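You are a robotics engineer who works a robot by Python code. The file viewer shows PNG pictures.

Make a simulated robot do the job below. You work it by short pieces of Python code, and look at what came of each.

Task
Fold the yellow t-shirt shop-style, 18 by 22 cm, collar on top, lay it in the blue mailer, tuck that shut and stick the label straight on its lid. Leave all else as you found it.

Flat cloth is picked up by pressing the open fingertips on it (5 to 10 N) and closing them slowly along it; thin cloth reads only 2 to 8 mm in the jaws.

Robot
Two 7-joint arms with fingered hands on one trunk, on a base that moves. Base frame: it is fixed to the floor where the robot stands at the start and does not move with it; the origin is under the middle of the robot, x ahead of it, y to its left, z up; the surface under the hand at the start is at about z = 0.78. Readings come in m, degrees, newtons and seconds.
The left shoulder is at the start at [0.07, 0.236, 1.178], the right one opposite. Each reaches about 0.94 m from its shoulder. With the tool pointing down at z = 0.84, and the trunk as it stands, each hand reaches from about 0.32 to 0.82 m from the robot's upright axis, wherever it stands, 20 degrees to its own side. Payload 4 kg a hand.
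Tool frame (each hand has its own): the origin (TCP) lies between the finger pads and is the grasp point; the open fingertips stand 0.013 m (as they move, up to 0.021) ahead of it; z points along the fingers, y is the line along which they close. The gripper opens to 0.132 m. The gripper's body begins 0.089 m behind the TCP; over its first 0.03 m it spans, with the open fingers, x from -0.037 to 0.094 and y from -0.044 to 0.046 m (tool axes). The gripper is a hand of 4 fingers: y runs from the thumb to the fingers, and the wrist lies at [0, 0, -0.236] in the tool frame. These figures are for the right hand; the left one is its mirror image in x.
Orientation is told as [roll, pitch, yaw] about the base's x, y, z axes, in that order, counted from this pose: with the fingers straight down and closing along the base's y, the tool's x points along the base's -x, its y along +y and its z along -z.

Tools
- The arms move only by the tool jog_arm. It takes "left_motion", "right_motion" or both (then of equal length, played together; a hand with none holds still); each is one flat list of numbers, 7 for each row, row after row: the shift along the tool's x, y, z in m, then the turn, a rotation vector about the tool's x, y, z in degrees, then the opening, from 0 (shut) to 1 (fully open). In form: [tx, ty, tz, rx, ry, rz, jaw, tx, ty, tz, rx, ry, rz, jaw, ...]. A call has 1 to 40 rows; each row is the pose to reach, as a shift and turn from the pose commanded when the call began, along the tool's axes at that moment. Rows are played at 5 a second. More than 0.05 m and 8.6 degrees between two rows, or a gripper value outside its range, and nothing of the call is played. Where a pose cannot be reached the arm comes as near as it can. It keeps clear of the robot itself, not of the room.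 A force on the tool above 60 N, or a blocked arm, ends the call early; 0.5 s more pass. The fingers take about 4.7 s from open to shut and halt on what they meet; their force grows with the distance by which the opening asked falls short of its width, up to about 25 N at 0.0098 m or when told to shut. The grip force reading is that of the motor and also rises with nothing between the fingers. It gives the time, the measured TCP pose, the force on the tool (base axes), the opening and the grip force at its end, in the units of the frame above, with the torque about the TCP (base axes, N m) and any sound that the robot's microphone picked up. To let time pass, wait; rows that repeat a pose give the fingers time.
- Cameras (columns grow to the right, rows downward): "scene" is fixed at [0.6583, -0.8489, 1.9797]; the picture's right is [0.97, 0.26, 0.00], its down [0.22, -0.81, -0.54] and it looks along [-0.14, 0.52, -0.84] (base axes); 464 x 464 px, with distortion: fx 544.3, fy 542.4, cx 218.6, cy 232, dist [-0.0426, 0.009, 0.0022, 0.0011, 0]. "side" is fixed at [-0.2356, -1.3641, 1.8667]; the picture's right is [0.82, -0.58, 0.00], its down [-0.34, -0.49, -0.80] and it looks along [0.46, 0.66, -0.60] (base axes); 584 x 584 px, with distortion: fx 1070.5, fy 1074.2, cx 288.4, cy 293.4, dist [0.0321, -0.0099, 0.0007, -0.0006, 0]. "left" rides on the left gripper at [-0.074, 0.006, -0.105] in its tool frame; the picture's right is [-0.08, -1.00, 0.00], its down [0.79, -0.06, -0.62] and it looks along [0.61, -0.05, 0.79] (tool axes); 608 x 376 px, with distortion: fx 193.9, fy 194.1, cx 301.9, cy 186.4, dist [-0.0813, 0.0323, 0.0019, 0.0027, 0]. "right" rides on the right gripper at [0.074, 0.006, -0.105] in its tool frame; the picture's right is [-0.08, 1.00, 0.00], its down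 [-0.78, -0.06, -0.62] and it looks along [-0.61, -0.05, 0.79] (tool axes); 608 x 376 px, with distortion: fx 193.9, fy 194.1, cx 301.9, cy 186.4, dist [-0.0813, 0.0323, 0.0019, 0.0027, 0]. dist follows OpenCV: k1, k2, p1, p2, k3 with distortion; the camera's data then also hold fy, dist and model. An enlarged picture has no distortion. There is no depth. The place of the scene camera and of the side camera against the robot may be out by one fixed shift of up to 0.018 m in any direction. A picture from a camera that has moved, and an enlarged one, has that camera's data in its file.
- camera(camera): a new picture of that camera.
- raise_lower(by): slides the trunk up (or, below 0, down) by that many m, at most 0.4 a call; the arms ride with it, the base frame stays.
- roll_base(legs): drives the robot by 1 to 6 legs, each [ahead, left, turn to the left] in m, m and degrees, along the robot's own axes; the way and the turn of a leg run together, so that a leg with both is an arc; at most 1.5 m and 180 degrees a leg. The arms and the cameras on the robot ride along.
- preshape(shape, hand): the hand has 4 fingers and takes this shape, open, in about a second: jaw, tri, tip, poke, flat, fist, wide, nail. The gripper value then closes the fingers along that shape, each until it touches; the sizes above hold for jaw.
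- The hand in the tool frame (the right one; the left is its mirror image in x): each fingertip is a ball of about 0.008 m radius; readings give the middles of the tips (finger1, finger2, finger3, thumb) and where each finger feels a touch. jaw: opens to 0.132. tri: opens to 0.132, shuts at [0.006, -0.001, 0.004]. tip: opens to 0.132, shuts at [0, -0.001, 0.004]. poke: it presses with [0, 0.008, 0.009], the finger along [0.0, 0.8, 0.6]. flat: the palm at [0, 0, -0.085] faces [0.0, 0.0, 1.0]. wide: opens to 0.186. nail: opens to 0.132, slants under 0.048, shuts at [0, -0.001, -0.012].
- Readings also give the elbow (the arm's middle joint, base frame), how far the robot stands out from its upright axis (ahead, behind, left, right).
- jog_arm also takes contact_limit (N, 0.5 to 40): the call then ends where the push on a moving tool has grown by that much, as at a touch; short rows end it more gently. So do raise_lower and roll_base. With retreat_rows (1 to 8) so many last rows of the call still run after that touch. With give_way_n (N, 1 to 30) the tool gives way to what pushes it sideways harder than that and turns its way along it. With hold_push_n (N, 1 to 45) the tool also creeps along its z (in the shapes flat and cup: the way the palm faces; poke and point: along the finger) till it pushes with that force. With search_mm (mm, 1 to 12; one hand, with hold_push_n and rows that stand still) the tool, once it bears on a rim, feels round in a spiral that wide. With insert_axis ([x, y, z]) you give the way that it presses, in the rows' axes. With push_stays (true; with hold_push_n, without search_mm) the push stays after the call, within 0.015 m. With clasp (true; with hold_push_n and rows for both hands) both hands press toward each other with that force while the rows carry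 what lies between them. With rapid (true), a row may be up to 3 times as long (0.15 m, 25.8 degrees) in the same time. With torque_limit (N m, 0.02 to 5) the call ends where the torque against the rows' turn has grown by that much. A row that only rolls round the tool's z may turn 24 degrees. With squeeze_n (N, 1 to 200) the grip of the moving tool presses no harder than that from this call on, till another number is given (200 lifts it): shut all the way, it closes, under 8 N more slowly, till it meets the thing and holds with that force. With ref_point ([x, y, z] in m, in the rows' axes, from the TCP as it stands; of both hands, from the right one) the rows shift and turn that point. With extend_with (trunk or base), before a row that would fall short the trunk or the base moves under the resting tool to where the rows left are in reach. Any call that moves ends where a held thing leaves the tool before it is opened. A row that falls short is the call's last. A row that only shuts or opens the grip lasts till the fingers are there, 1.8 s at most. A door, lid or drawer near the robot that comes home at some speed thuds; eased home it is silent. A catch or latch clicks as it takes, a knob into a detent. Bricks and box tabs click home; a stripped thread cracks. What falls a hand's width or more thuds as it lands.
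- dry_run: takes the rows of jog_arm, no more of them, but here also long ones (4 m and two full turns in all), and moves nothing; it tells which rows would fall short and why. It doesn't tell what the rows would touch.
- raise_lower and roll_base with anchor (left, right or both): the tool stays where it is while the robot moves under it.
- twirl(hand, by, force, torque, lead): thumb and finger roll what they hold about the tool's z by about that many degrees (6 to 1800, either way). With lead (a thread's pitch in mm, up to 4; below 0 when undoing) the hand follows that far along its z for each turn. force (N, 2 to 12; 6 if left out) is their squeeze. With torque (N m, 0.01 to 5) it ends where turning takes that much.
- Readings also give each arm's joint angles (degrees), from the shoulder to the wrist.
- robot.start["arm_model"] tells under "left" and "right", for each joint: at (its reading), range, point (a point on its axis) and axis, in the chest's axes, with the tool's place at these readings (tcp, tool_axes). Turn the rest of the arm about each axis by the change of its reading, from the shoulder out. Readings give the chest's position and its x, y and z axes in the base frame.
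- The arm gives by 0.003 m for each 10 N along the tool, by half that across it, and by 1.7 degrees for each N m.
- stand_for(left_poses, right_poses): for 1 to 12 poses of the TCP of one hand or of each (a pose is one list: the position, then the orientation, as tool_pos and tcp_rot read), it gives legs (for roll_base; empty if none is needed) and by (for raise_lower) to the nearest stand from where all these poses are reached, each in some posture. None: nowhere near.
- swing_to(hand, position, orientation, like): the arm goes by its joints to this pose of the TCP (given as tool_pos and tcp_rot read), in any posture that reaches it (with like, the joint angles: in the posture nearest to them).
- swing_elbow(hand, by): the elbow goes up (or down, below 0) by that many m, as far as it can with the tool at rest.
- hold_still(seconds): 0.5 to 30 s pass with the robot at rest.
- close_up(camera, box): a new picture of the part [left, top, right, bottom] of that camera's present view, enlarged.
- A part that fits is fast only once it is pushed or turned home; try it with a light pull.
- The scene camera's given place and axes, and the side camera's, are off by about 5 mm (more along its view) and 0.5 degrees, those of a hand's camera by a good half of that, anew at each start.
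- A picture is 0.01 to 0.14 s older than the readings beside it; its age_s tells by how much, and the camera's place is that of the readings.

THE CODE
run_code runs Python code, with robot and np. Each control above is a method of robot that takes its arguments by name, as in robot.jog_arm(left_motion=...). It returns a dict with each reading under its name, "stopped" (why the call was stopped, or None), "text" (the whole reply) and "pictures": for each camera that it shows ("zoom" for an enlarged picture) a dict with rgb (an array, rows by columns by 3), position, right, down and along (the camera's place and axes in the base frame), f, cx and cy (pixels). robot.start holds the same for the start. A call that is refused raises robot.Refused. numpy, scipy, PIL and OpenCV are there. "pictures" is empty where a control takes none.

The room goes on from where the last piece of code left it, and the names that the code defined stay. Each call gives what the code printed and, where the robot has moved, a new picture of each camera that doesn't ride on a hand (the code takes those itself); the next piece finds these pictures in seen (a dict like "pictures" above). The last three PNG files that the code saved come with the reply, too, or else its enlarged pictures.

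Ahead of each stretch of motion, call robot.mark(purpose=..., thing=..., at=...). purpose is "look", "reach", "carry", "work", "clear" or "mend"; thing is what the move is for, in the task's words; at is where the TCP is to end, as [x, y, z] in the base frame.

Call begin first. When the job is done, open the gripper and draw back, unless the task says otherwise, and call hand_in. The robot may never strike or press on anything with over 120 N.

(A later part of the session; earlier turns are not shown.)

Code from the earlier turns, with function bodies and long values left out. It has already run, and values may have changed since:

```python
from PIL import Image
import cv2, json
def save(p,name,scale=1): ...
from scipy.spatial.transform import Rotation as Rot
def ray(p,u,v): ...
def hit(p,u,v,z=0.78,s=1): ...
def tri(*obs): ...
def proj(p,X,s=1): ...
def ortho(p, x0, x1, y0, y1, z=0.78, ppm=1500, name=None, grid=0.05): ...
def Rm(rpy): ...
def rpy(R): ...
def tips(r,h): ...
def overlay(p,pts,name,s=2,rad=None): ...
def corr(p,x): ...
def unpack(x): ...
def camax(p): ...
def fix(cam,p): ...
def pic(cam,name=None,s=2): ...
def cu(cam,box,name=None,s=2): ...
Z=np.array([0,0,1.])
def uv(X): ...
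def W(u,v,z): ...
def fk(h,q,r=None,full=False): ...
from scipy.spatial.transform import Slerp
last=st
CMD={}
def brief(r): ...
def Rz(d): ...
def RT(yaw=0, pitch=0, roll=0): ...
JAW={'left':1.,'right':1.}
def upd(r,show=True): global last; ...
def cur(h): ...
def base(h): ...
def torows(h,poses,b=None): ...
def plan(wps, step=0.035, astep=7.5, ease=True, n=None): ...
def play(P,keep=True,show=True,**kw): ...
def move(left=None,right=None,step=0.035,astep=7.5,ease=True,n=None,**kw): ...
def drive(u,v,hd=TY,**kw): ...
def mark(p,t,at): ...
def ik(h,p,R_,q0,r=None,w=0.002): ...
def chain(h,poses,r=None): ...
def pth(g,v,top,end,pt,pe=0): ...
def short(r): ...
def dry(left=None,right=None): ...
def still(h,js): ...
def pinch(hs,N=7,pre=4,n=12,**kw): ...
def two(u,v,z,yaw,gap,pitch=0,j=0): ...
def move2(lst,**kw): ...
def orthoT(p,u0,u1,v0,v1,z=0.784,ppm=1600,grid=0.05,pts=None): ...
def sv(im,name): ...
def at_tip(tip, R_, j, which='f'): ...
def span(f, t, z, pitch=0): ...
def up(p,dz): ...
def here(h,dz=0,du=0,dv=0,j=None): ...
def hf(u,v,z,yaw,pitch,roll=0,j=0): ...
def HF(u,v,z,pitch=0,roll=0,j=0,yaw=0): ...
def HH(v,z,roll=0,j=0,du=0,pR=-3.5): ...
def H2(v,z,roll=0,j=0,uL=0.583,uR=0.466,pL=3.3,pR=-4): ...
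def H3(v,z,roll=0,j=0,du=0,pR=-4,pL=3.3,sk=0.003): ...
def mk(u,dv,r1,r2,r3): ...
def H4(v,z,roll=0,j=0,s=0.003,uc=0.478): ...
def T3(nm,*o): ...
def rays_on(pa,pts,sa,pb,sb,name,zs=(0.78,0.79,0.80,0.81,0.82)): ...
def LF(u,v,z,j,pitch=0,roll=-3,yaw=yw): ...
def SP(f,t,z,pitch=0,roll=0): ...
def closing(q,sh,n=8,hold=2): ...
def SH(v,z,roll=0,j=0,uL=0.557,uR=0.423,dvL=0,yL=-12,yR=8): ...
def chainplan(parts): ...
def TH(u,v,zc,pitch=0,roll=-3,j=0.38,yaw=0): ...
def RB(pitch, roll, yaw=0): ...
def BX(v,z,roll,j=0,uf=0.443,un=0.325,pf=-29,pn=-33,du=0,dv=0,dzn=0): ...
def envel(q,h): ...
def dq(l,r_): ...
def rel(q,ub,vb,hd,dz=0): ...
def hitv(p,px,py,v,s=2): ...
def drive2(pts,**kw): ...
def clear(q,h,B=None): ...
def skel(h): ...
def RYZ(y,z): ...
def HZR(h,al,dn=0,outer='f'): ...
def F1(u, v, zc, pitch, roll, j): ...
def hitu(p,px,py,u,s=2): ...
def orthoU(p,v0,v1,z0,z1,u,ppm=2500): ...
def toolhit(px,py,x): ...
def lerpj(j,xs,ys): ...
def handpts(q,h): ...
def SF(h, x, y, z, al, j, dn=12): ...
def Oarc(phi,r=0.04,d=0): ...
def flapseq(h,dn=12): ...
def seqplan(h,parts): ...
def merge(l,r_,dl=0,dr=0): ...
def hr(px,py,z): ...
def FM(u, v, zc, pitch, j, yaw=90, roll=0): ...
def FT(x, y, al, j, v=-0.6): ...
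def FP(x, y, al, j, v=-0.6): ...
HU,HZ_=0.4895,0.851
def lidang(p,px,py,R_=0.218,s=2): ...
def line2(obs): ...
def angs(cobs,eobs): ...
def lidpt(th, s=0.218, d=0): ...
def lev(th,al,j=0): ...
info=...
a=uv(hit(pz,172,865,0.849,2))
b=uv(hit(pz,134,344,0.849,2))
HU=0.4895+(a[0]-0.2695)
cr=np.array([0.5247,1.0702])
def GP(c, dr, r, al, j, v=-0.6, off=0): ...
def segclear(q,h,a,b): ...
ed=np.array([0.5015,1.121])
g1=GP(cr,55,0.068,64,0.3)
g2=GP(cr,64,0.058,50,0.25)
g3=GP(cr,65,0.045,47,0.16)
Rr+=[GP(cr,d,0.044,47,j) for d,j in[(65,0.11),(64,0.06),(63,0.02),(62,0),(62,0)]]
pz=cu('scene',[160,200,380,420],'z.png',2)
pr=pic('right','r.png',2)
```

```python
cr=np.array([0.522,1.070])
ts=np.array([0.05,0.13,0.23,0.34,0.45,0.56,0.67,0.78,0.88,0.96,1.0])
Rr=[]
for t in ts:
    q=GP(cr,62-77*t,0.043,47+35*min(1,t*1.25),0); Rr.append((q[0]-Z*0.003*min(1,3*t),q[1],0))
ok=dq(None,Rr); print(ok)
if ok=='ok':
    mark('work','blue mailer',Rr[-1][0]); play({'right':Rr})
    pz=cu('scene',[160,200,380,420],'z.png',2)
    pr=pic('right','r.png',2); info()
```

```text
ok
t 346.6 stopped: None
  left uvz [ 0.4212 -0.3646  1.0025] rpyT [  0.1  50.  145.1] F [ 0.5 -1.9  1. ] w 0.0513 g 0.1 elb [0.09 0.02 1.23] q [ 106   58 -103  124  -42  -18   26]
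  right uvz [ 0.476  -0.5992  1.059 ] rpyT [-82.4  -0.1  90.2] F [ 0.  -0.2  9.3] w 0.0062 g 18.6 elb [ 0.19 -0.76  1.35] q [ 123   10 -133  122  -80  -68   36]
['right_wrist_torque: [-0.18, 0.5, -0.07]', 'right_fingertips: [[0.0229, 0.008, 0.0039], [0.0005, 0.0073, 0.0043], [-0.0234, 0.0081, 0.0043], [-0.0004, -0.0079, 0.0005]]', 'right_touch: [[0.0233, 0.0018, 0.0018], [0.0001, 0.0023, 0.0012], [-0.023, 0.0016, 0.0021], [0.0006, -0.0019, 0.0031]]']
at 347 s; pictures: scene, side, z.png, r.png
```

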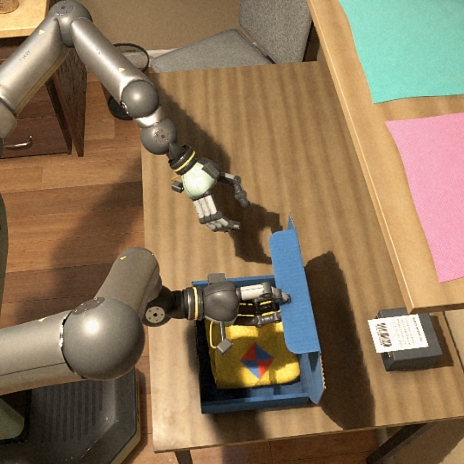

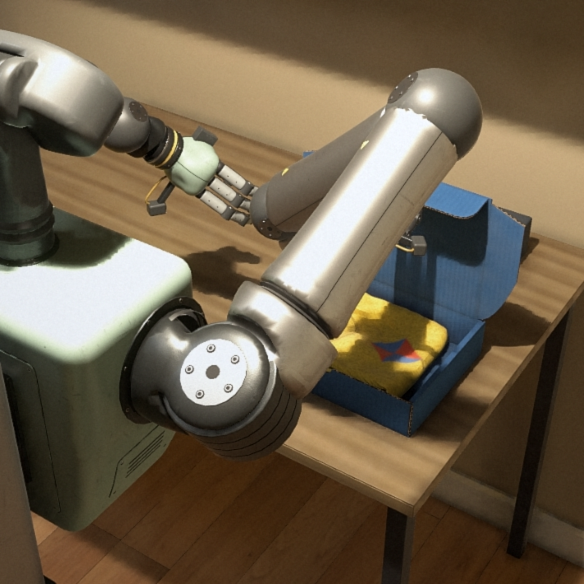

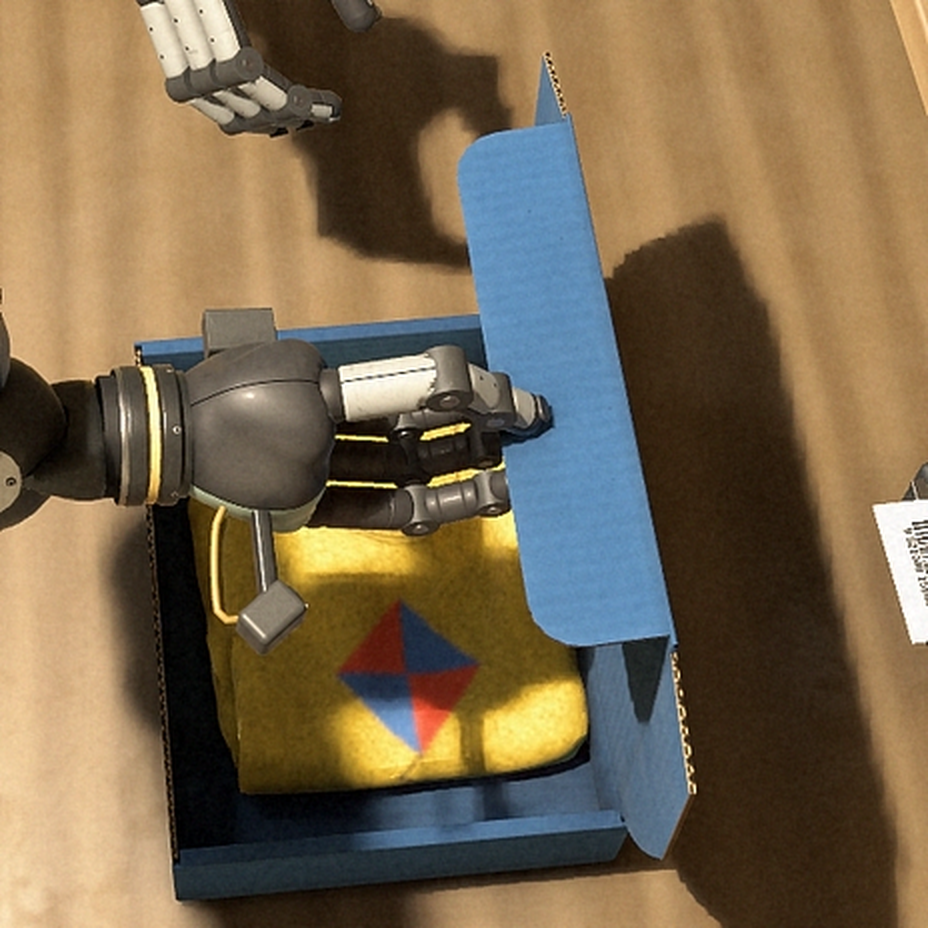

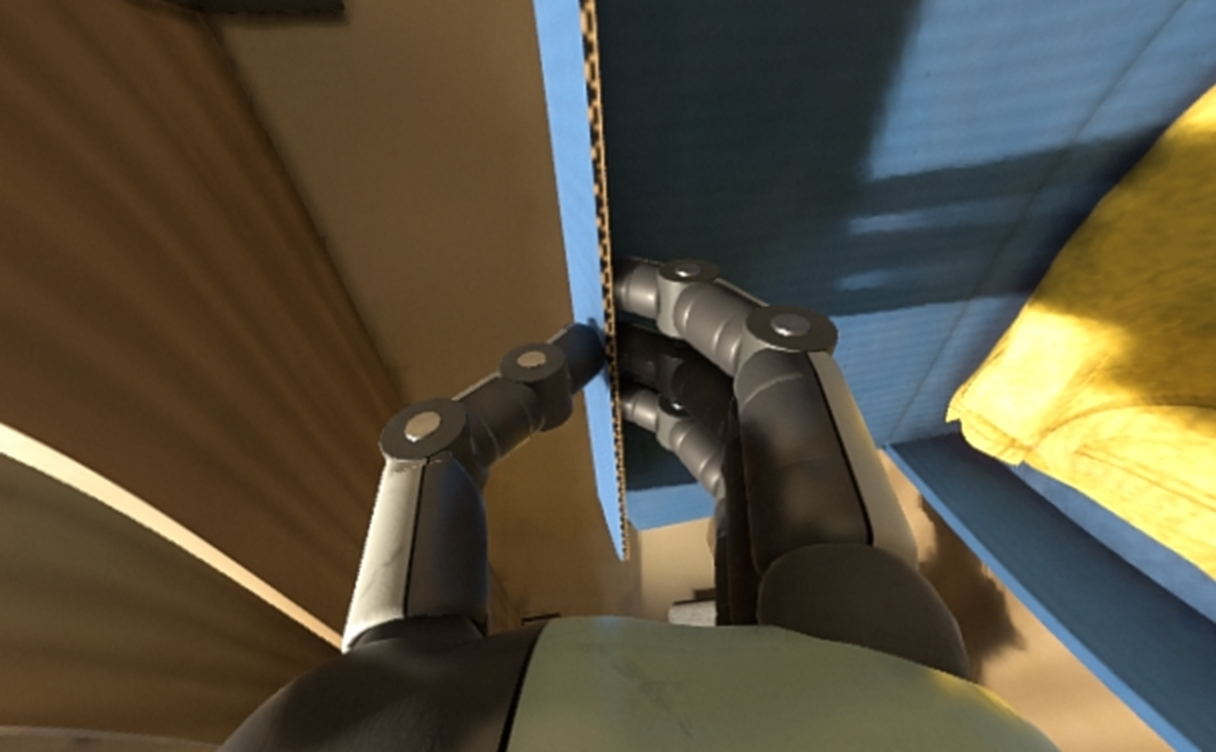

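```python
angs([(pz,674,642,2),(pr,552,200,2)],[(pz,518,540,2),(pr,603,240,2)])
HUs={'left':0.532,'right':0.5288}; CV={'left':-0.4415,'right':-0.7055}; SG={'left':1,'right':-1}
def LP(h,th,s,d,x):   # point: s along the lid, d off its inner side, x outward of the side crease
    a=np.radians(th); return W(HUs[h]-s*np.cos(a)-d*np.sin(a),CV[h]+SG[h]*x,HZ_+s*np.sin(a)-d*np.cos(a))
def SPn(h,phi,r,al,j,dn=8,th=89,s=0.15,off=0):  # tips' middle on the side flap
    a=np.radians(phi); R_=HZR(h,al,dn,'t')
    return (LP(h,th,s,r*np.sin(a)-off*np.cos(a),r*np.cos(a)+off*np.sin(a))-R_@np.array([0,-0.001,0.004]),R_,j)
def PU(h,th,phi,al,dn,j=0.1,s=0.16,r=0.039,off=0.0095):  # finger3's ball on the flap's outer face
    a=np.radians(phi); R_=HZR(h,al,dn,'t'); sx=-0.023 if h=='right' else 0.023
    return (LP(h,th,s,r*np.sin(a)-off*np.cos(a),r*np.cos(a)+off*np.sin(a))-R_@np.array([sx,0.008+0.066*j,0.005]),R_,j)
def sideseq(h): return [SPn(h,12,0.10,30,0.3),SPn(h,0,0.043,30,0.15),SPn(h,26,0.043,46,0),SPn(h,90,0.043,64,0),SPn(h,60,0.075,55,0.1),PU(h,89,64,25,25,off=0.015),PU(h,85,96,20,35),PU(h,55,96,10,48),PU(h,20,94,0,55)]
r1=(W(0.43,-0.63,1.075),RT(90,-80,0),0.3); r2=(W(0.44,-0.76,1.03),Rot.from_matrix([RT(90,-80,0),HZR('right',30,8,'t')]).mean().as_matrix(),0.3)
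chain('left',sideseq('left')); chain('right',[r1,r2]+sideseq('right'))
print(dq([here('left')]*2+sideseq('left'),[r1,r2]+sideseq('right')))
```

```text
crease [0.522  1.0731] edge [0.468  1.0608] len 0.055 lid 88.3 flap dir -12.9 phi 101.2
l [ 0.506 -0.341  1.001] [  82   59 -102   93    8   26   -9] err 0.000 0.0 elb [0.09 0.03 1.14] wr [ 0.39 -0.14  1.03]
l [ 0.527 -0.396  1.002] [  82   52 -102   90    7   21   -9] err 0.000 0.0 elb [0.12 0.   1.14] wr [ 0.41 -0.19  1.03]
l [ 0.507 -0.401  1.001] [  80   55 -101  106   11   -7  -10] err 0.000 0.0 elb [0.11 0.02 1.13] wr [ 0.34 -0.24  1.03]
l [ 0.482 -0.441  1.001] [  75   47 -101  117   22  -42  -19] err 0.000 0.0 elb [ 0.14 -0.02  1.11] wr [ 0.27 -0.34  1.03]
l [ 0.461 -0.403  1.   ] [  77   58 -103  120   17  -26  -16] err 0.000 0.0 elb [0.09 0.03 1.12] wr [ 0.27 -0.27  1.03]
l [ 0.508 -0.392  0.992] [  95   50 -107   91  -13   24   -8] err 0.000 0.0 elb [ 0.13 -0.    1.19] wr [ 0.42 -0.2   1.09]
l [ 0.486 -0.415  0.991] [ 102   46 -110   91  -24   25   -8] err 0.000 0.0 elb [ 0.15 -0.03  1.22] wr [ 0.42 -0.23  1.13]
l [ 0.418 -0.413  0.948] [ 107   43 -115   98  -34   26  -14] err 0.000 0.0 elb [ 0.15 -0.03  1.25] wr [ 0.39 -0.26  1.12]
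l [ 0.383 -0.413  0.859] [ 103   38 -122   97  -34   25  -24] err 0.000 0.0 elb [ 0.17 -0.06  1.23] wr [ 0.38 -0.28  1.05]
r [ 0.43  -0.63   1.075] [ 133    6 -140  133  -82  -62   51] err 0.000 0.0 elb [ 0.16 -0.74  1.4 ] wr [ 0.2  -0.63  1.12]
r [ 0.44 -0.76  1.03] [ 133   81 -144  123   -9   -8  -43] err 0.000 0.0 elb [-0.04 -1.07  1.21] wr [ 0.25 -0.87  1.12]
r [ 0.503 -0.806  1.001] [  90   67 -118   77   22   48    0] err 0.000 0.0 elb [ 0.06 -1.03  1.16] wr [ 0.39 -1.01  1.03]
r [ 0.523 -0.751  1.002] [  90   62 -118   79   21   42    0] err 0.000 0.0 elb [ 0.08 -1.02  1.17] wr [ 0.41 -0.95  1.03]
r [ 0.504 -0.746  1.001] [  93   71 -119  100   17   15   -6] err 0.000 0.0 elb [ 0.03 -1.04  1.17] wr [ 0.34 -0.91  1.03]
r [ 0.479 -0.706  1.001] [  90   71 -119  119   22  -20  -11] err 0.000 0.0 elb [ 0.03 -1.04  1.16] wr [ 0.27 -0.81  1.03]
r [ 0.457 -0.744  1.   ] [  92   79 -120  115   17   -1  -11] err 0.000 0.0 elb [-0.01 -1.06  1.17] wr [ 0.27 -0.88  1.03]
r [ 0.505 -0.755  0.992] [ 106   61 -126   82   -4   45  -10] err 0.000 0.0 elb [ 0.08 -1.01  1.21] wr [ 0.41 -0.95  1.09]
r [ 0.483 -0.732  0.991] [ 116   56 -132   85  -15   44  -13] err 0.000 0.0 elb [ 0.09 -1.    1.25] wr [ 0.42 -0.91  1.13]
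r [ 0.415 -0.734  0.948] [ 124   54 -142   93  -25   43  -24] err 0.000 0.0 elb [ 0.09 -0.99  1.28] wr [ 0.39 -0.89  1.12]
r [ 0.38  -0.734  0.859] [ 117   50 -145   94  -26   39  -36] err 0.000 0.0 elb [ 0.12 -0.98  1.26] wr [ 0.38 -0.87  1.05]
ok
at 347 s; pictures: scene, side
```

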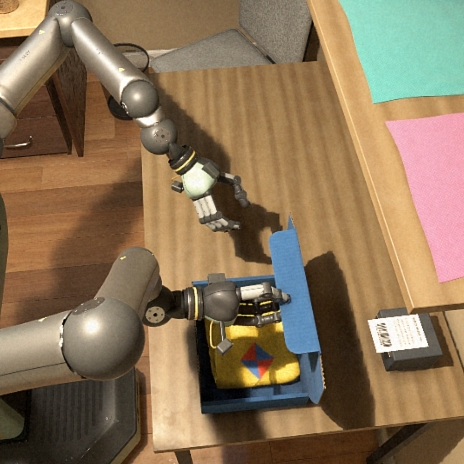

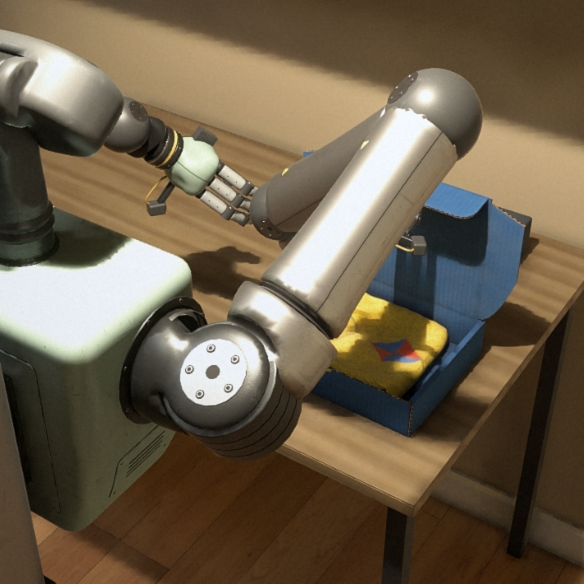

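```python
pl=pic('left',None); pL,RL=cur('left')
def repose(p,pa,Ra,pb,Rb):
    q=dict(p); T=Rb@Ra.T; q['position']=pb+T@(p['position']-pa)
    for k in('right','down','along'): q[k]=T@p[k]
    return q
old=repose(pl,pL,RL,W(0.392,-0.4363,1.0379),RB(-29,-6))
print([uv(hit(old,px,py,0,1.6)) for px,py in[(729,215),(712,330),(690,430)]])
ed=cr=None
# release path and way to the right flap
c=np.array([0.522,1.072])
rel_=[GP(c,-8,0.043,82,0),GP(c,2,0.043,81,0.03),GP(c,10,0.044,80,0.08),GP(c,13,0.046,80,0.13),GP(c,14,0.056,79,0.18),GP(c,13,0.07,78,0.22)]
sb=(dict(CMD),dict(JAW)); CMD['right']=rel_[-1][:2]; JAW['right']=0.22
Rpre=SPn('right',4,0.075,30,0.28); Lpre=SPn('left',4,0.075,30,0.28)
r1=(W(0.432,-0.64,1.078),RT(90,-78,0),0.28); r2=(W(0.455,-0.755,1.03),Rot.from_matrix([RT(90,-80,0),HZR('right',30,8,'t')]).mean().as_matrix(),0.28)
rr=plan({'right':[r1,r2,SPn('right',18,0.09,30,0.28),Rpre]},step=0.03,astep=8.3)['right']
CMD.clear(); CMD.update(sb[0]); JAW.update(sb[1])
Rr=rel_+rr; Lr=plan({'left':[SPn('left',22,0.098,36,0.3,dn=14),Lpre]},n=len(rr))['left']
B2={'lid':((0.522,0.533),(-0.76,-0.387),(0.85,1.073)),'ff':((0.468,0.525),(-0.70,-0.447),(1.07,1.088))}
print(len(Rr),[tuple(clear(q,'right',B2).values()) for q in Rr[5:]]); print([clear(q,'left',B2)['lid'] for q in Lr])
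P=merge(Lr,Rr,len(rel_)); print(dq(P['left'],P['right']))
```

```text
[array([ 0.6343, -1.6526,  0.    ]), array([ 0.1205, -1.6713,  0.    ]), array([-0.3805, -1.6599,  0.    ])]
22 [(0.064, 0.011), (0.07, 0.018), (0.078, 0.023), (0.075, 0.019), (0.069, 0.013), (0.062, 0.009), (0.055, 0.023), (0.048, 0.042), (0.041, 0.048), (0.037, 0.052), (0.036, 0.058), (0.037, 0.064), (0.038, 0.071), (0.038, 0.076), (0.037, 0.079), (0.028, 0.076), (0.015, 0.07)]
[0.084, 0.082, 0.08, 0.077, 0.074, 0.07, 0.066, 0.061, 0.057, 0.052, 0.049, 0.044, 0.036, 0.026, 0.016, 0.012]
ok
at 347 s; pictures: scene, side
```

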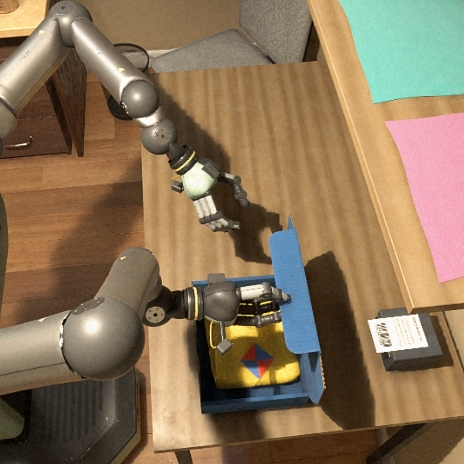

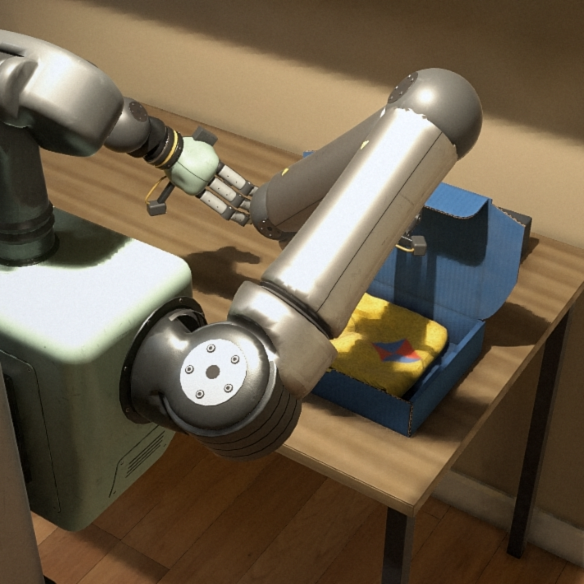

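```python
rel_=[GP(c,-9,0.043,82,0.05),GP(c,0,0.043,81,0.10),GP(c,8,0.043,80,0.14),GP(c,13,0.043,80,0.18),GP(c,15,0.044,79,0.22),GP(c,16,0.050,79,0.26),GP(c,15,0.062,78,0.28),GP(c,12,0.076,78,0.28)]
mark('clear','blue mailer',rel_[-1][0]); play({'right':rel_})
pz=cu('scene',[160,200,380,420],'z.png',2)
pr=pic('right','r.png',2); info()
```

```text
t 348.6 stopped: None
  left uvz [ 0.4215 -0.3637  1.0026] rpyT [  0.1  50.  145.1] F [ 0.7 -2.4  1.2] w 0.0513 g 0.1 elb [0.09 0.02 1.23] q [ 106   58 -103  124  -42  -18   26]
  right uvz [ 0.4433 -0.5984  1.089 ] rpyT [-77.9   0.1  90. ] F [0.8 0.5 3.2] w 0.037 g 0.1 elb [ 0.16 -0.76  1.4 ] q [ 133    9 -132  130  -78  -56   38]
['right_wrist_torque: [-0.21, 0.52, -0.06]', 'right_fingertips: [[0.0231, 0.0255, 0.0052], [0.0, 0.0253, 0.0048], [-0.0225, 0.0257, 0.0045], [0.0003, -0.0286, 0.004]]']
at 349 s; pictures: scene, side, z.png, r.png
```

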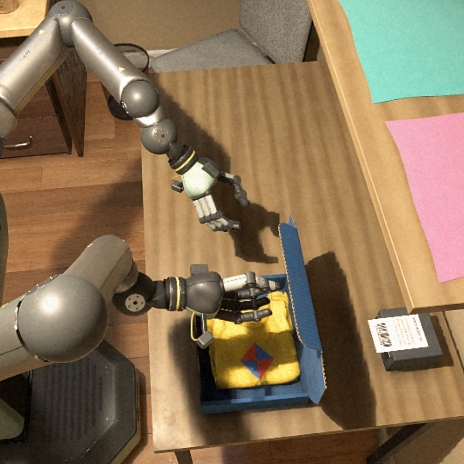

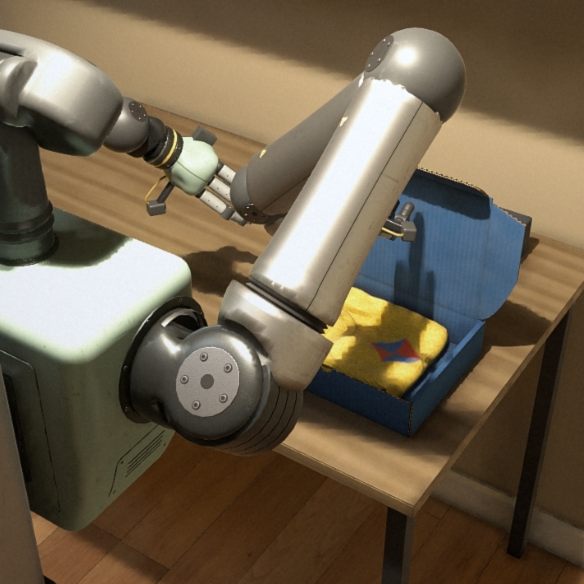

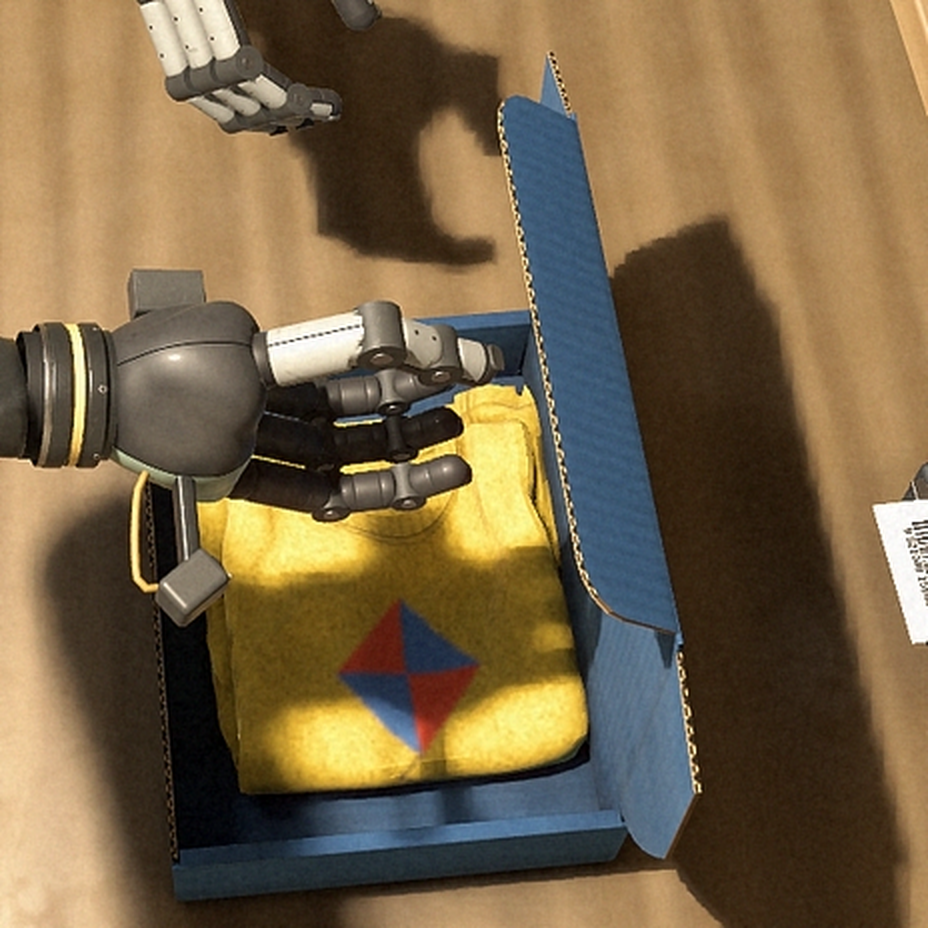

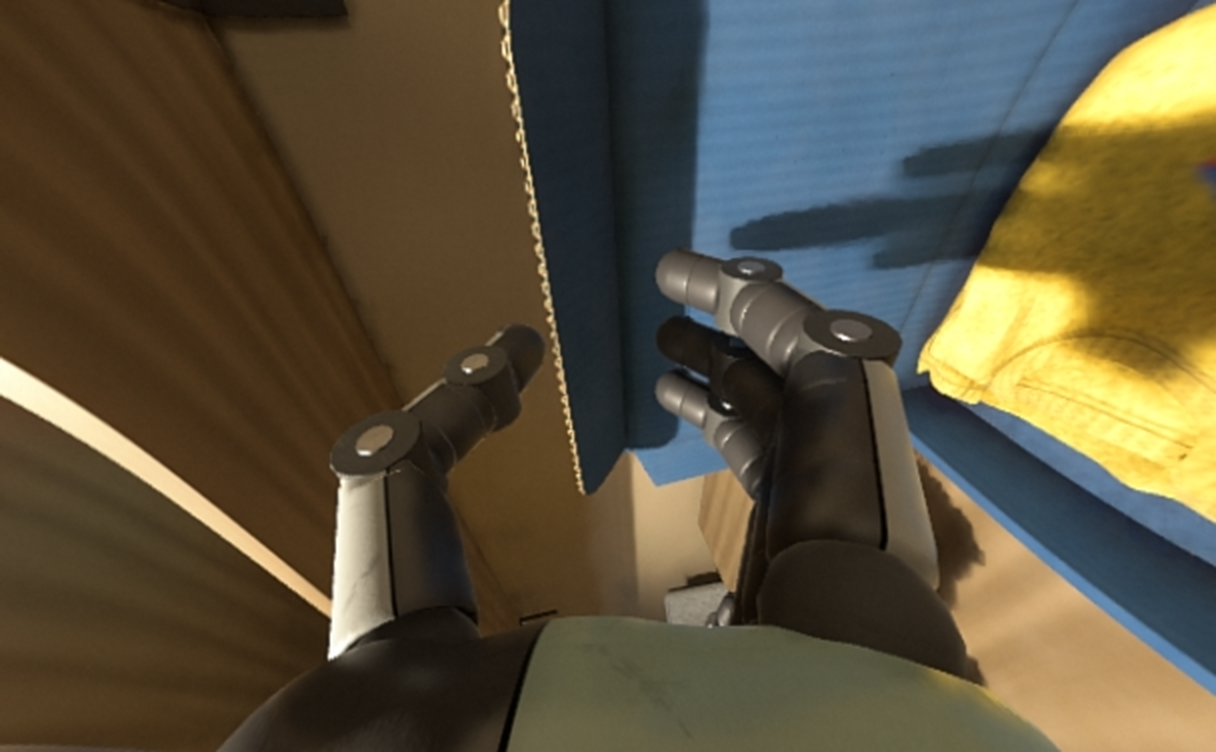

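```python
angs([(pz,680,642,2),(pr,615,200,2)],[(pz,570,540,2),(pr,536,240,2)])
```

```text
crease [0.5255 1.0686] edge [0.481  1.1077] len 0.059 lid 89.2 flap dir 41.3 phi 47.9
at 349 s; pictures: none, as the robot has not moved
```

```python
r1=(W(0.436,-0.66,1.075),Rot.from_matrix([RT(90,-78,0)]*5+[HZR('right',30,8,'t')]).mean().as_matrix(),0.28)
Rr=plan({'right':[r1,r2,SPn('right',18,0.09,30,0.28),Rpre]},step=0.03,astep=8.3)['right']
Lr=plan({'left':[SPn('left',22,0.098,36,0.3,dn=14),Lpre]},n=len(Rr))['left']
B2={'lid':((0.522,0.533),(-0.76,-0.387),(0.85,1.073)),'ff':((0.478,0.525),(-0.70,-0.447),(1.07,1.11))}
print(len(Rr),[min(clear(q,'right',B2).values()) for q in Rr],[min(clear(q,'left',B2).values()) for q in Lr])
P=merge(Lr,Rr); ok=dq(P['left'],P['right']); print(ok)
if ok=='ok':
    mark('reach','blue mailer',Rpre[0]); play(P)
    pz=cu('scene',[200,180,400,440],'z.png',2)
    def both(name='h.png'):
        global pl,pr
        pl=pic('left',None); pr=pic('right',None)
        Image.fromarray(np.vstack([pl['rgb'],pr['rgb']]).astype(np.uint8)).resize((int(608*1.6),int(752*1.6)),Image.LANCZOS).save(name)
    both()
```

```text
16 [0.018, 0.021, 0.022, 0.019, 0.018, 0.031, 0.045, 0.039, 0.036, 0.036, 0.037, 0.038, 0.038, 0.037, 0.027, 0.015] [0.084, 0.082, 0.08, 0.077, 0.074, 0.07, 0.066, 0.061, 0.057, 0.052, 0.049, 0.044, 0.036, 0.026, 0.016, 0.012]
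ok
t 352.8 stopped: None
  left uvz [ 0.522  -0.363   1.0012] rpyT [  0.7  81.9 120.9] F [-1.8 -3.7  1.9] w 0.0373 g 0.1 elb [0.11 0.02 1.15] q [  84   56 -105   91    9   24   -8]
  right uvz [ 0.5183 -0.7821  1.0021] rpyT [  0.8 -82.   59.1] F [-0.6  2.4  0.7] w 0.0375 g 0.0 elb [ 0.07 -1.03  1.16] q [  89   65 -114   78   18   46   -2]
at 353 s; pictures: scene, side, z.png, h.png
```

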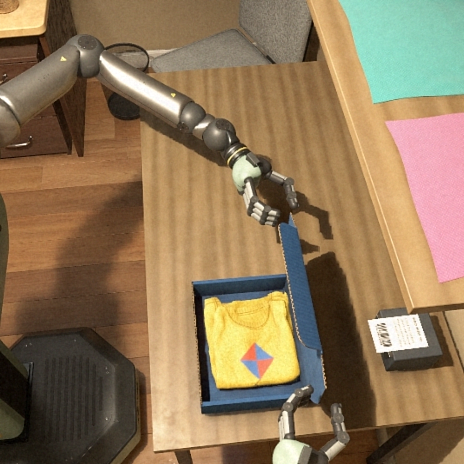

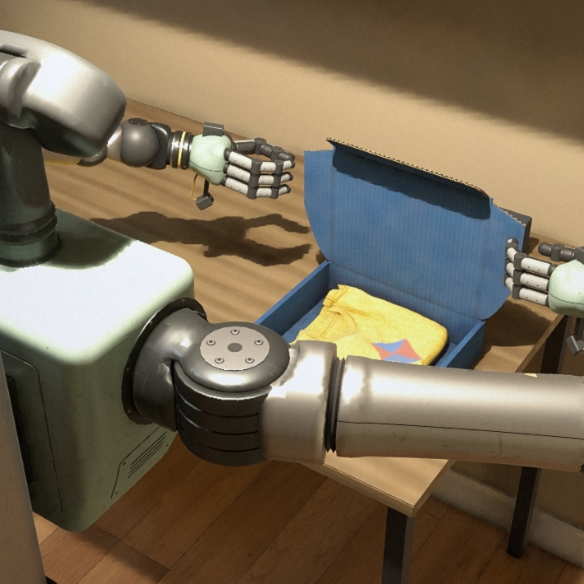

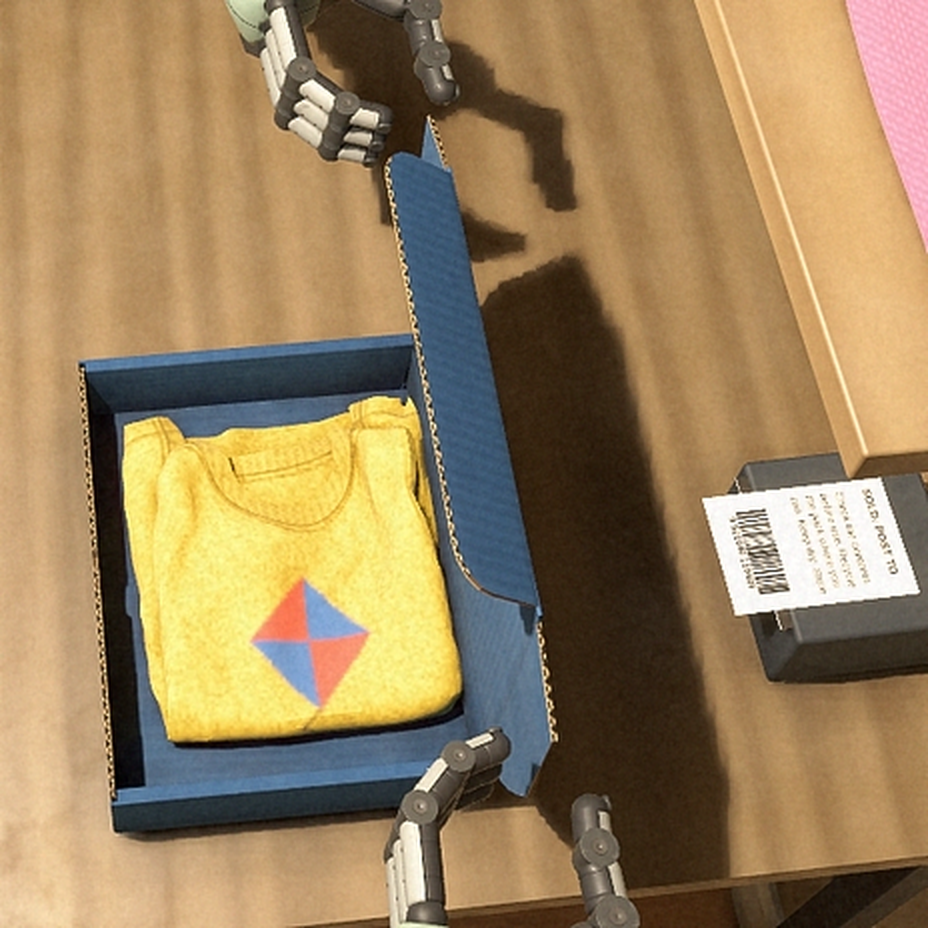

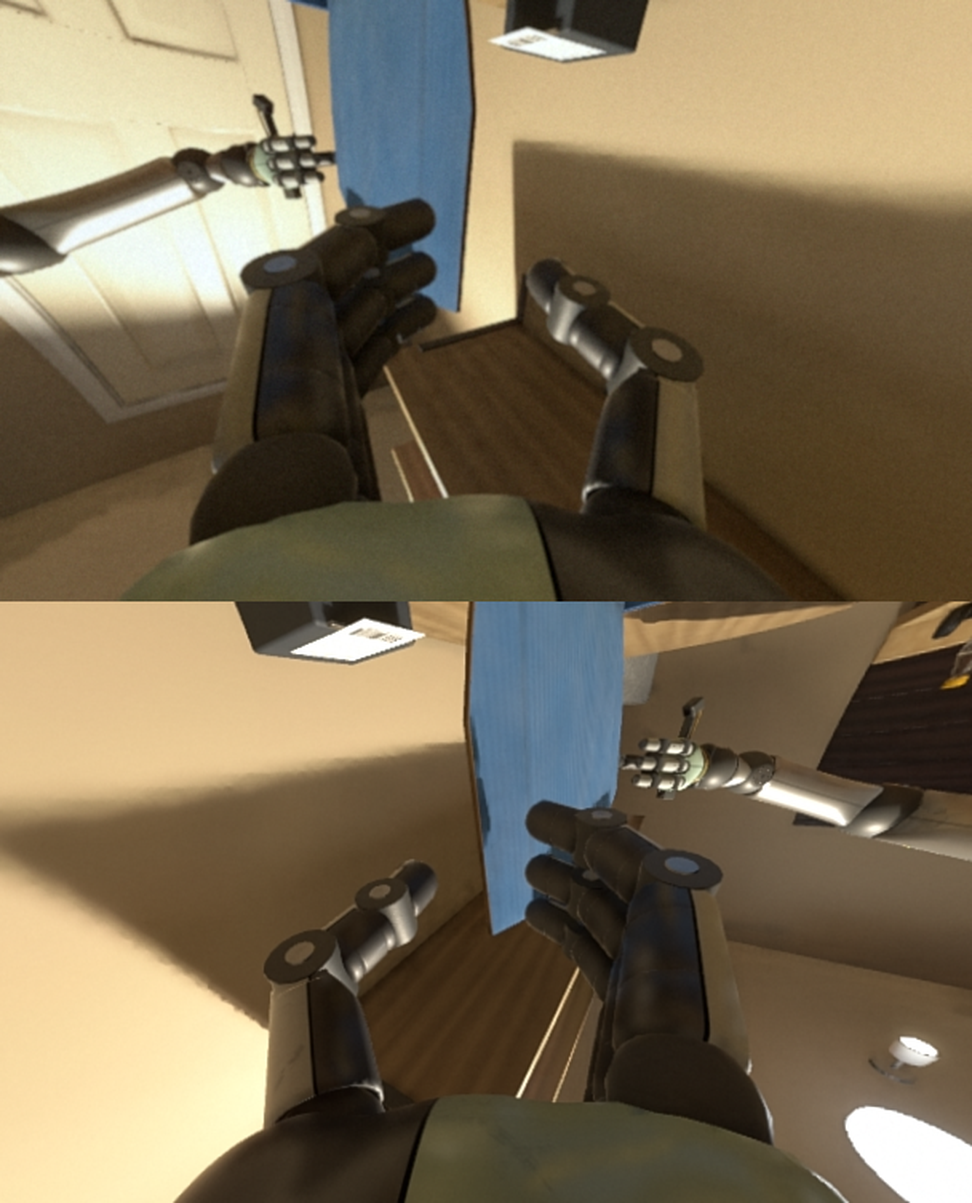

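```python
pd=pic('side',None)
pzl=cu('side',[285,130,365,210],None); pzr=cu('side',[470,180,550,260],None)
cl=T3('left corner',(pz,430,117,2),(pl,458,311,1.6)); cr_=T3('right corner',(pz,554,740,2),(pr,493,935-601.6,1.6))
print(uv(hit(pl,474,100,0.946,1.6)),uv(hit(pr,466,718-601.6,0.946,1.6)))
zs=cu('scene',[190,270,320,400],'z.png',2)
g=orthoT(zs,0.29,0.55,-0.73,-0.41,0.80,2500,grid=0)
hsv=cv2.cvtColor(g,cv2.COLOR_RGB2HSV); m=((hsv[...,0]>15)&(hsv[...,0]<35)&(hsv[...,1]>120)&(hsv[...,2]>90)).astype(np.uint8)
m=cv2.morphologyEx(m,cv2.MORPH_OPEN,np.ones((5,5),np.uint8))
n,lab,stt,_=cv2.connectedComponentsWithStats(m); k=lab[g.shape[0]//2,g.shape[1]//3]
rc=cv2.minAreaRect(np.argwhere(lab==k)[:,::-1].astype(np.float32)); print(np.array(rc[1])/2500,rc[2])
cv2.polylines(g,[cv2.boxPoints(rc).astype(np.int32)],True,(255,0,0),1); sv(g,'o.png')
```

```text
left corner [ 0.5295 -0.3936  1.0391] [0.0015, 0.0015]
right corner [ 0.5281 -0.7628  1.043 ] [0.0032, 0.0032]
[ 0.438  -0.2285  0.946 ] [ 0.4243 -0.9307  0.946 ]
[0.2204 0.2006] 0.45713743567466736
at 353 s; pictures: z.png, o.png
```

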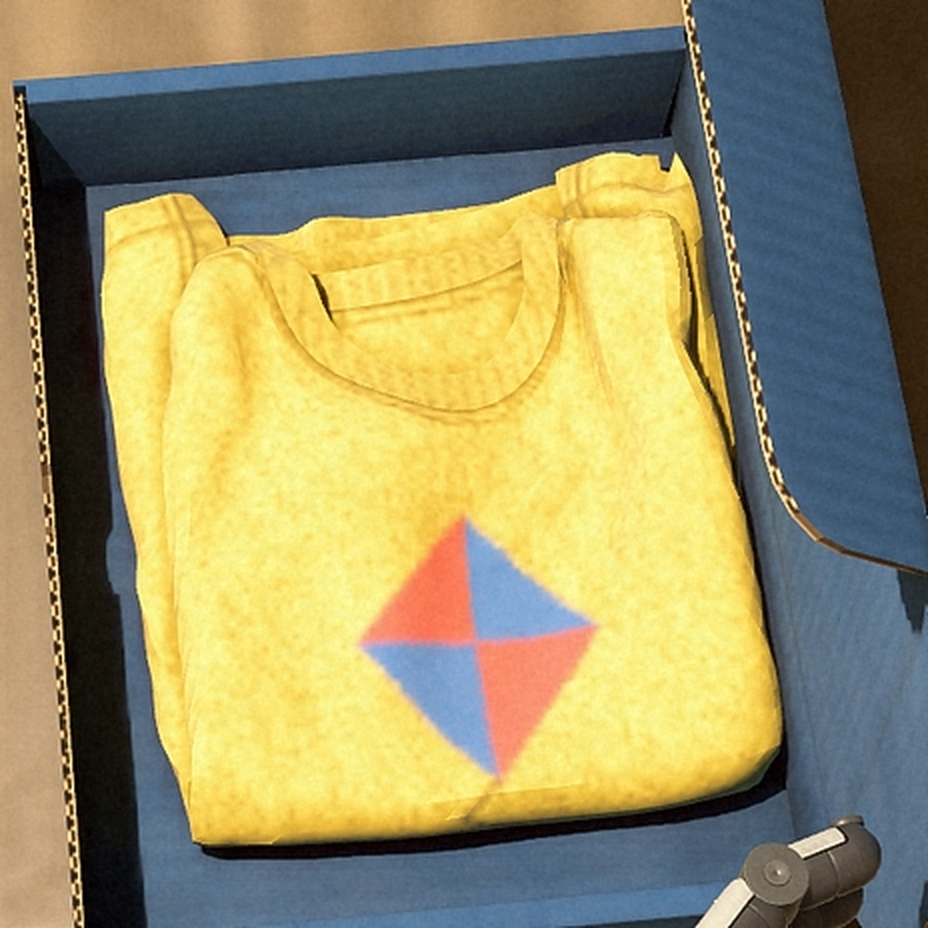

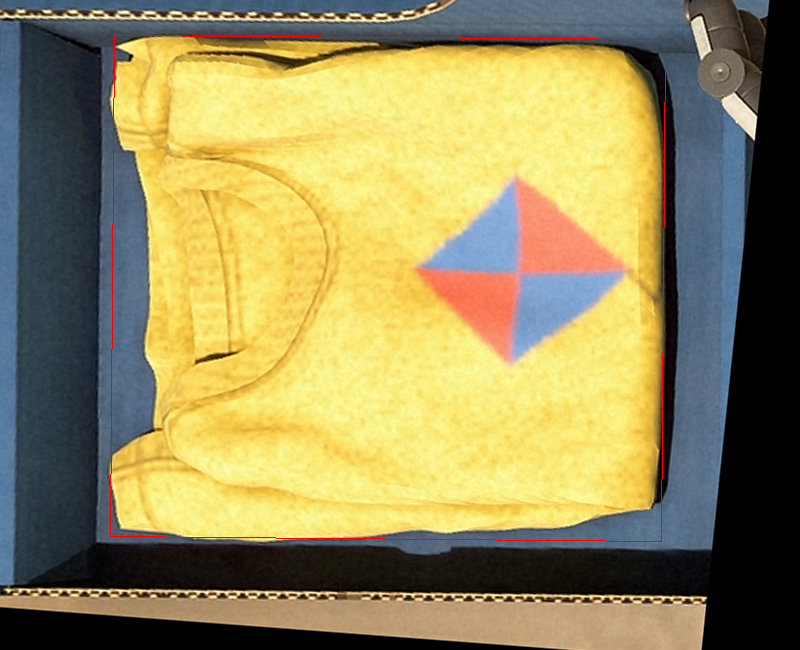

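```python
print('front wall inner top',uv(hit(zs,43,380,0.849,2)),'floor corner',uv(hit(zs,87,187,0.783,2)),'back floor corner',uv(hit(zs,672,134,0.783,2)),'back floor r',uv(hit(zs,790,800,0.783,2)))
for px,py in[(105,212),(102,300),(105,390),(135,560),(160,730),(193,838)]: print(uv(hit(zs,px,py,0.793,2)))
print([uv(hit(zs,px,py,0.818,2)) for px,py in[(676,153),(697,215),(730,420),(782,720)]])
```

```text
front wall inner top [ 0.3134 -0.5369  0.849 ] floor corner [ 0.3338 -0.4405  0.783 ] back floor corner [ 0.5345 -0.4414  0.783 ] back floor r [ 0.5324 -0.6719  0.783 ]
[ 0.3389 -0.4552  0.793 ]
[ 0.335  -0.4869  0.793 ]
[ 0.3331 -0.5187  0.793 ]
[ 0.3375 -0.5773  0.793 ]
[ 0.34   -0.6329  0.793 ]
[ 0.3468 -0.6674  0.793 ]
[array([ 0.5282, -0.4653,  0.818 ]), array([ 0.5313, -0.4883,  0.818 ]), array([ 0.5295, -0.56  ,  0.818 ]), array([ 0.5281, -0.6575,  0.818 ])]
at 353 s; pictures: none, as the robot has not moved
```

```python
BOXES={'front':((0.309,0.316),(-0.717,-0.432),(0.78,0.849)),'leftw':((0.31,0.533),(-0.442,-0.432),(0.78,0.849)),'rightw':((0.31,0.53),(-0.717,-0.706),(0.78,0.849)),'lid':((0.524,0.533),(-0.76,-0.387),(0.78,1.073)),'ff':((0.478,0.525),(-0.70,-0.447),(1.07,1.11)),'floor':((0.2,0.9),(-0.8,0.36),(0.7,0.783)),'pack':((0.35,0.53),(-0.675,-0.47),(0.7,0.818))}
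k3=FM(0.338,-0.508,0.845,-14,0.95); k4=FM(0.338,-0.508,0.803,-14,1.0)
Rm1=Slerp([0,1],Rot.from_matrix([Lpre[1],k3[1]]))
k1=(W(0.462,-0.375,0.99),Rm1(0.25).as_matrix(),0.45); k2=(W(0.415,-0.475,0.925),Rm1(0.8).as_matrix(),0.78)
Lr=plan({'left':[k1,k2,k3,k4]},n=19)['left']
print(len(Lr)); 
for q in Lr[::2]+[Lr[-1]]: print(uv(q[0]),round(q[2],2),clear(q,'left'))
print(dq(Lr,None))
```

```text
19
[ 0.5141 -0.364   1.0008] 0.3 {'front': 0.197, 'leftw': 0.131, 'rightw': 0.344, 'lid': 0.022, 'ff': 0.07, 'floor': 0.14, 'pack': 0.175}
[ 0.4833 -0.3681  0.9962] 0.38 {'front': 0.174, 'leftw': 0.124, 'rightw': 0.34, 'lid': 0.025, 'ff': 0.071, 'floor': 0.156, 'pack': 0.169}
[ 0.4598 -0.3763  0.9889] 0.46 {'front': 0.152, 'leftw': 0.114, 'rightw': 0.327, 'lid': 0.028, 'ff': 0.085, 'floor': 0.17, 'pack': 0.159}
[ 0.4452 -0.3925  0.9791] 0.54 {'front': 0.131, 'leftw': 0.099, 'rightw': 0.304, 'lid': 0.028, 'ff': 0.1, 'floor': 0.159, 'pack': 0.143}
[ 0.4337 -0.417   0.966 ] 0.61 {'front': 0.107, 'leftw': 0.081, 'rightw': 0.272, 'lid': 0.034, 'ff': 0.08, 'floor': 0.146, 'pack': 0.123}
[ 0.4244 -0.4447  0.9495] 0.69 {'front': 0.084, 'leftw': 0.064, 'rightw': 0.238, 'lid': 0.038, 'ff': 0.053, 'floor': 0.13, 'pack': 0.1}
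[ 0.4165 -0.4706  0.9294] 0.77 {'front': 0.062, 'leftw': 0.048, 'rightw': 0.207, 'lid': 0.041, 'ff': 0.053, 'floor': 0.111, 'pack': 0.077}
[ 0.4086 -0.4963  0.8992] 0.87 {'front': 0.032, 'leftw': 0.036, 'rightw': 0.177, 'lid': 0.041, 'ff': 0.066, 'floor': 0.084, 'pack': 0.049}
[ 0.4057 -0.508   0.8565] 0.96 {'front': 0.009, 'leftw': 0.034, 'rightw': 0.166, 'lid': 0.038, 'ff': 0.082, 'floor': 0.043, 'pack': 0.013}
[ 0.4086 -0.508   0.8258] 1.0 {'front': 0.007, 'leftw': 0.033, 'rightw': 0.165, 'lid': 0.033, 'ff': 0.087, 'floor': 0.012, 'pack': 0.004}
[ 0.4086 -0.508   0.8258] 1.0 {'front': 0.007, 'leftw': 0.033, 'rightw': 0.165, 'lid': 0.033, 'ff': 0.087, 'floor': 0.012, 'pack': 0.004}
ok
at 353 s; pictures: scene, side
```

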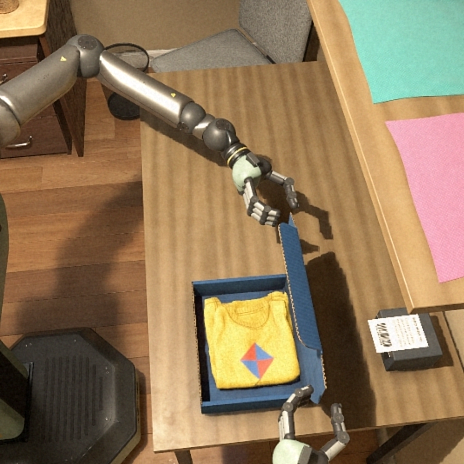

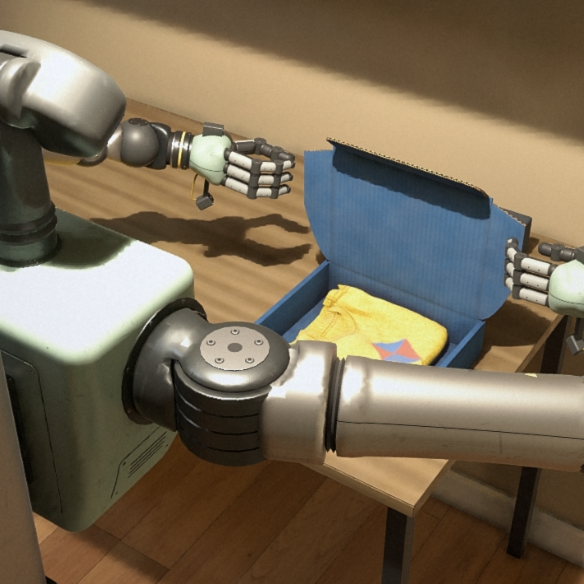

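```python
k5=FM(0.339,-0.508,0.7945,-14,1.0)
Lr=Lr+[FM(0.3385,-0.508,0.798,-14,1.0),k5]
mark('mend','yellow t-shirt',k5[0]); play({'left':Lr}); info('left')
print([uv(t).round(3) for t in tips(last,'left')])
zs=cu('scene',[190,270,320,400],'z.png',2)
zl=cu('left',[130,40,480,280],'zl.png',2)
```

```text
t 357.5 stopped: None
  left uvz [ 0.4108 -0.5078  0.8175] rpyT [-14.   -0.1  89.9] F [ 2.  -0.3  2.9] w 0.1312 g 0.0 elb [ 0.23 -0.28  1.25] q [ 106    0 -123   85  -57    4   -5]
  right uvz [ 0.5185 -0.7829  1.0018] rpyT [  0.9 -82.   59. ] F [-0.6  2.5  0.9] w 0.0375 g 0.1 elb [ 0.07 -1.03  1.16] q [  89   65 -114   78   18   45   -2]
['left_wrist_torque: [-0.05, 0.24, 0.04]', 'left_fingertips: [[-0.0231, 0.0741, 0.0047], [0.0003, 0.074, 0.0045], [0.0227, 0.0751, 0.0049], [-0.0003, -0.0748, 0.0042]]']
[array([ 0.34 , -0.485,  0.795]), array([ 0.34 , -0.508,  0.795]), array([ 0.339, -0.53 ,  0.795]), array([ 0.484, -0.508,  0.832])]
at 358 s; pictures: scene, side, z.png, zl.png
```

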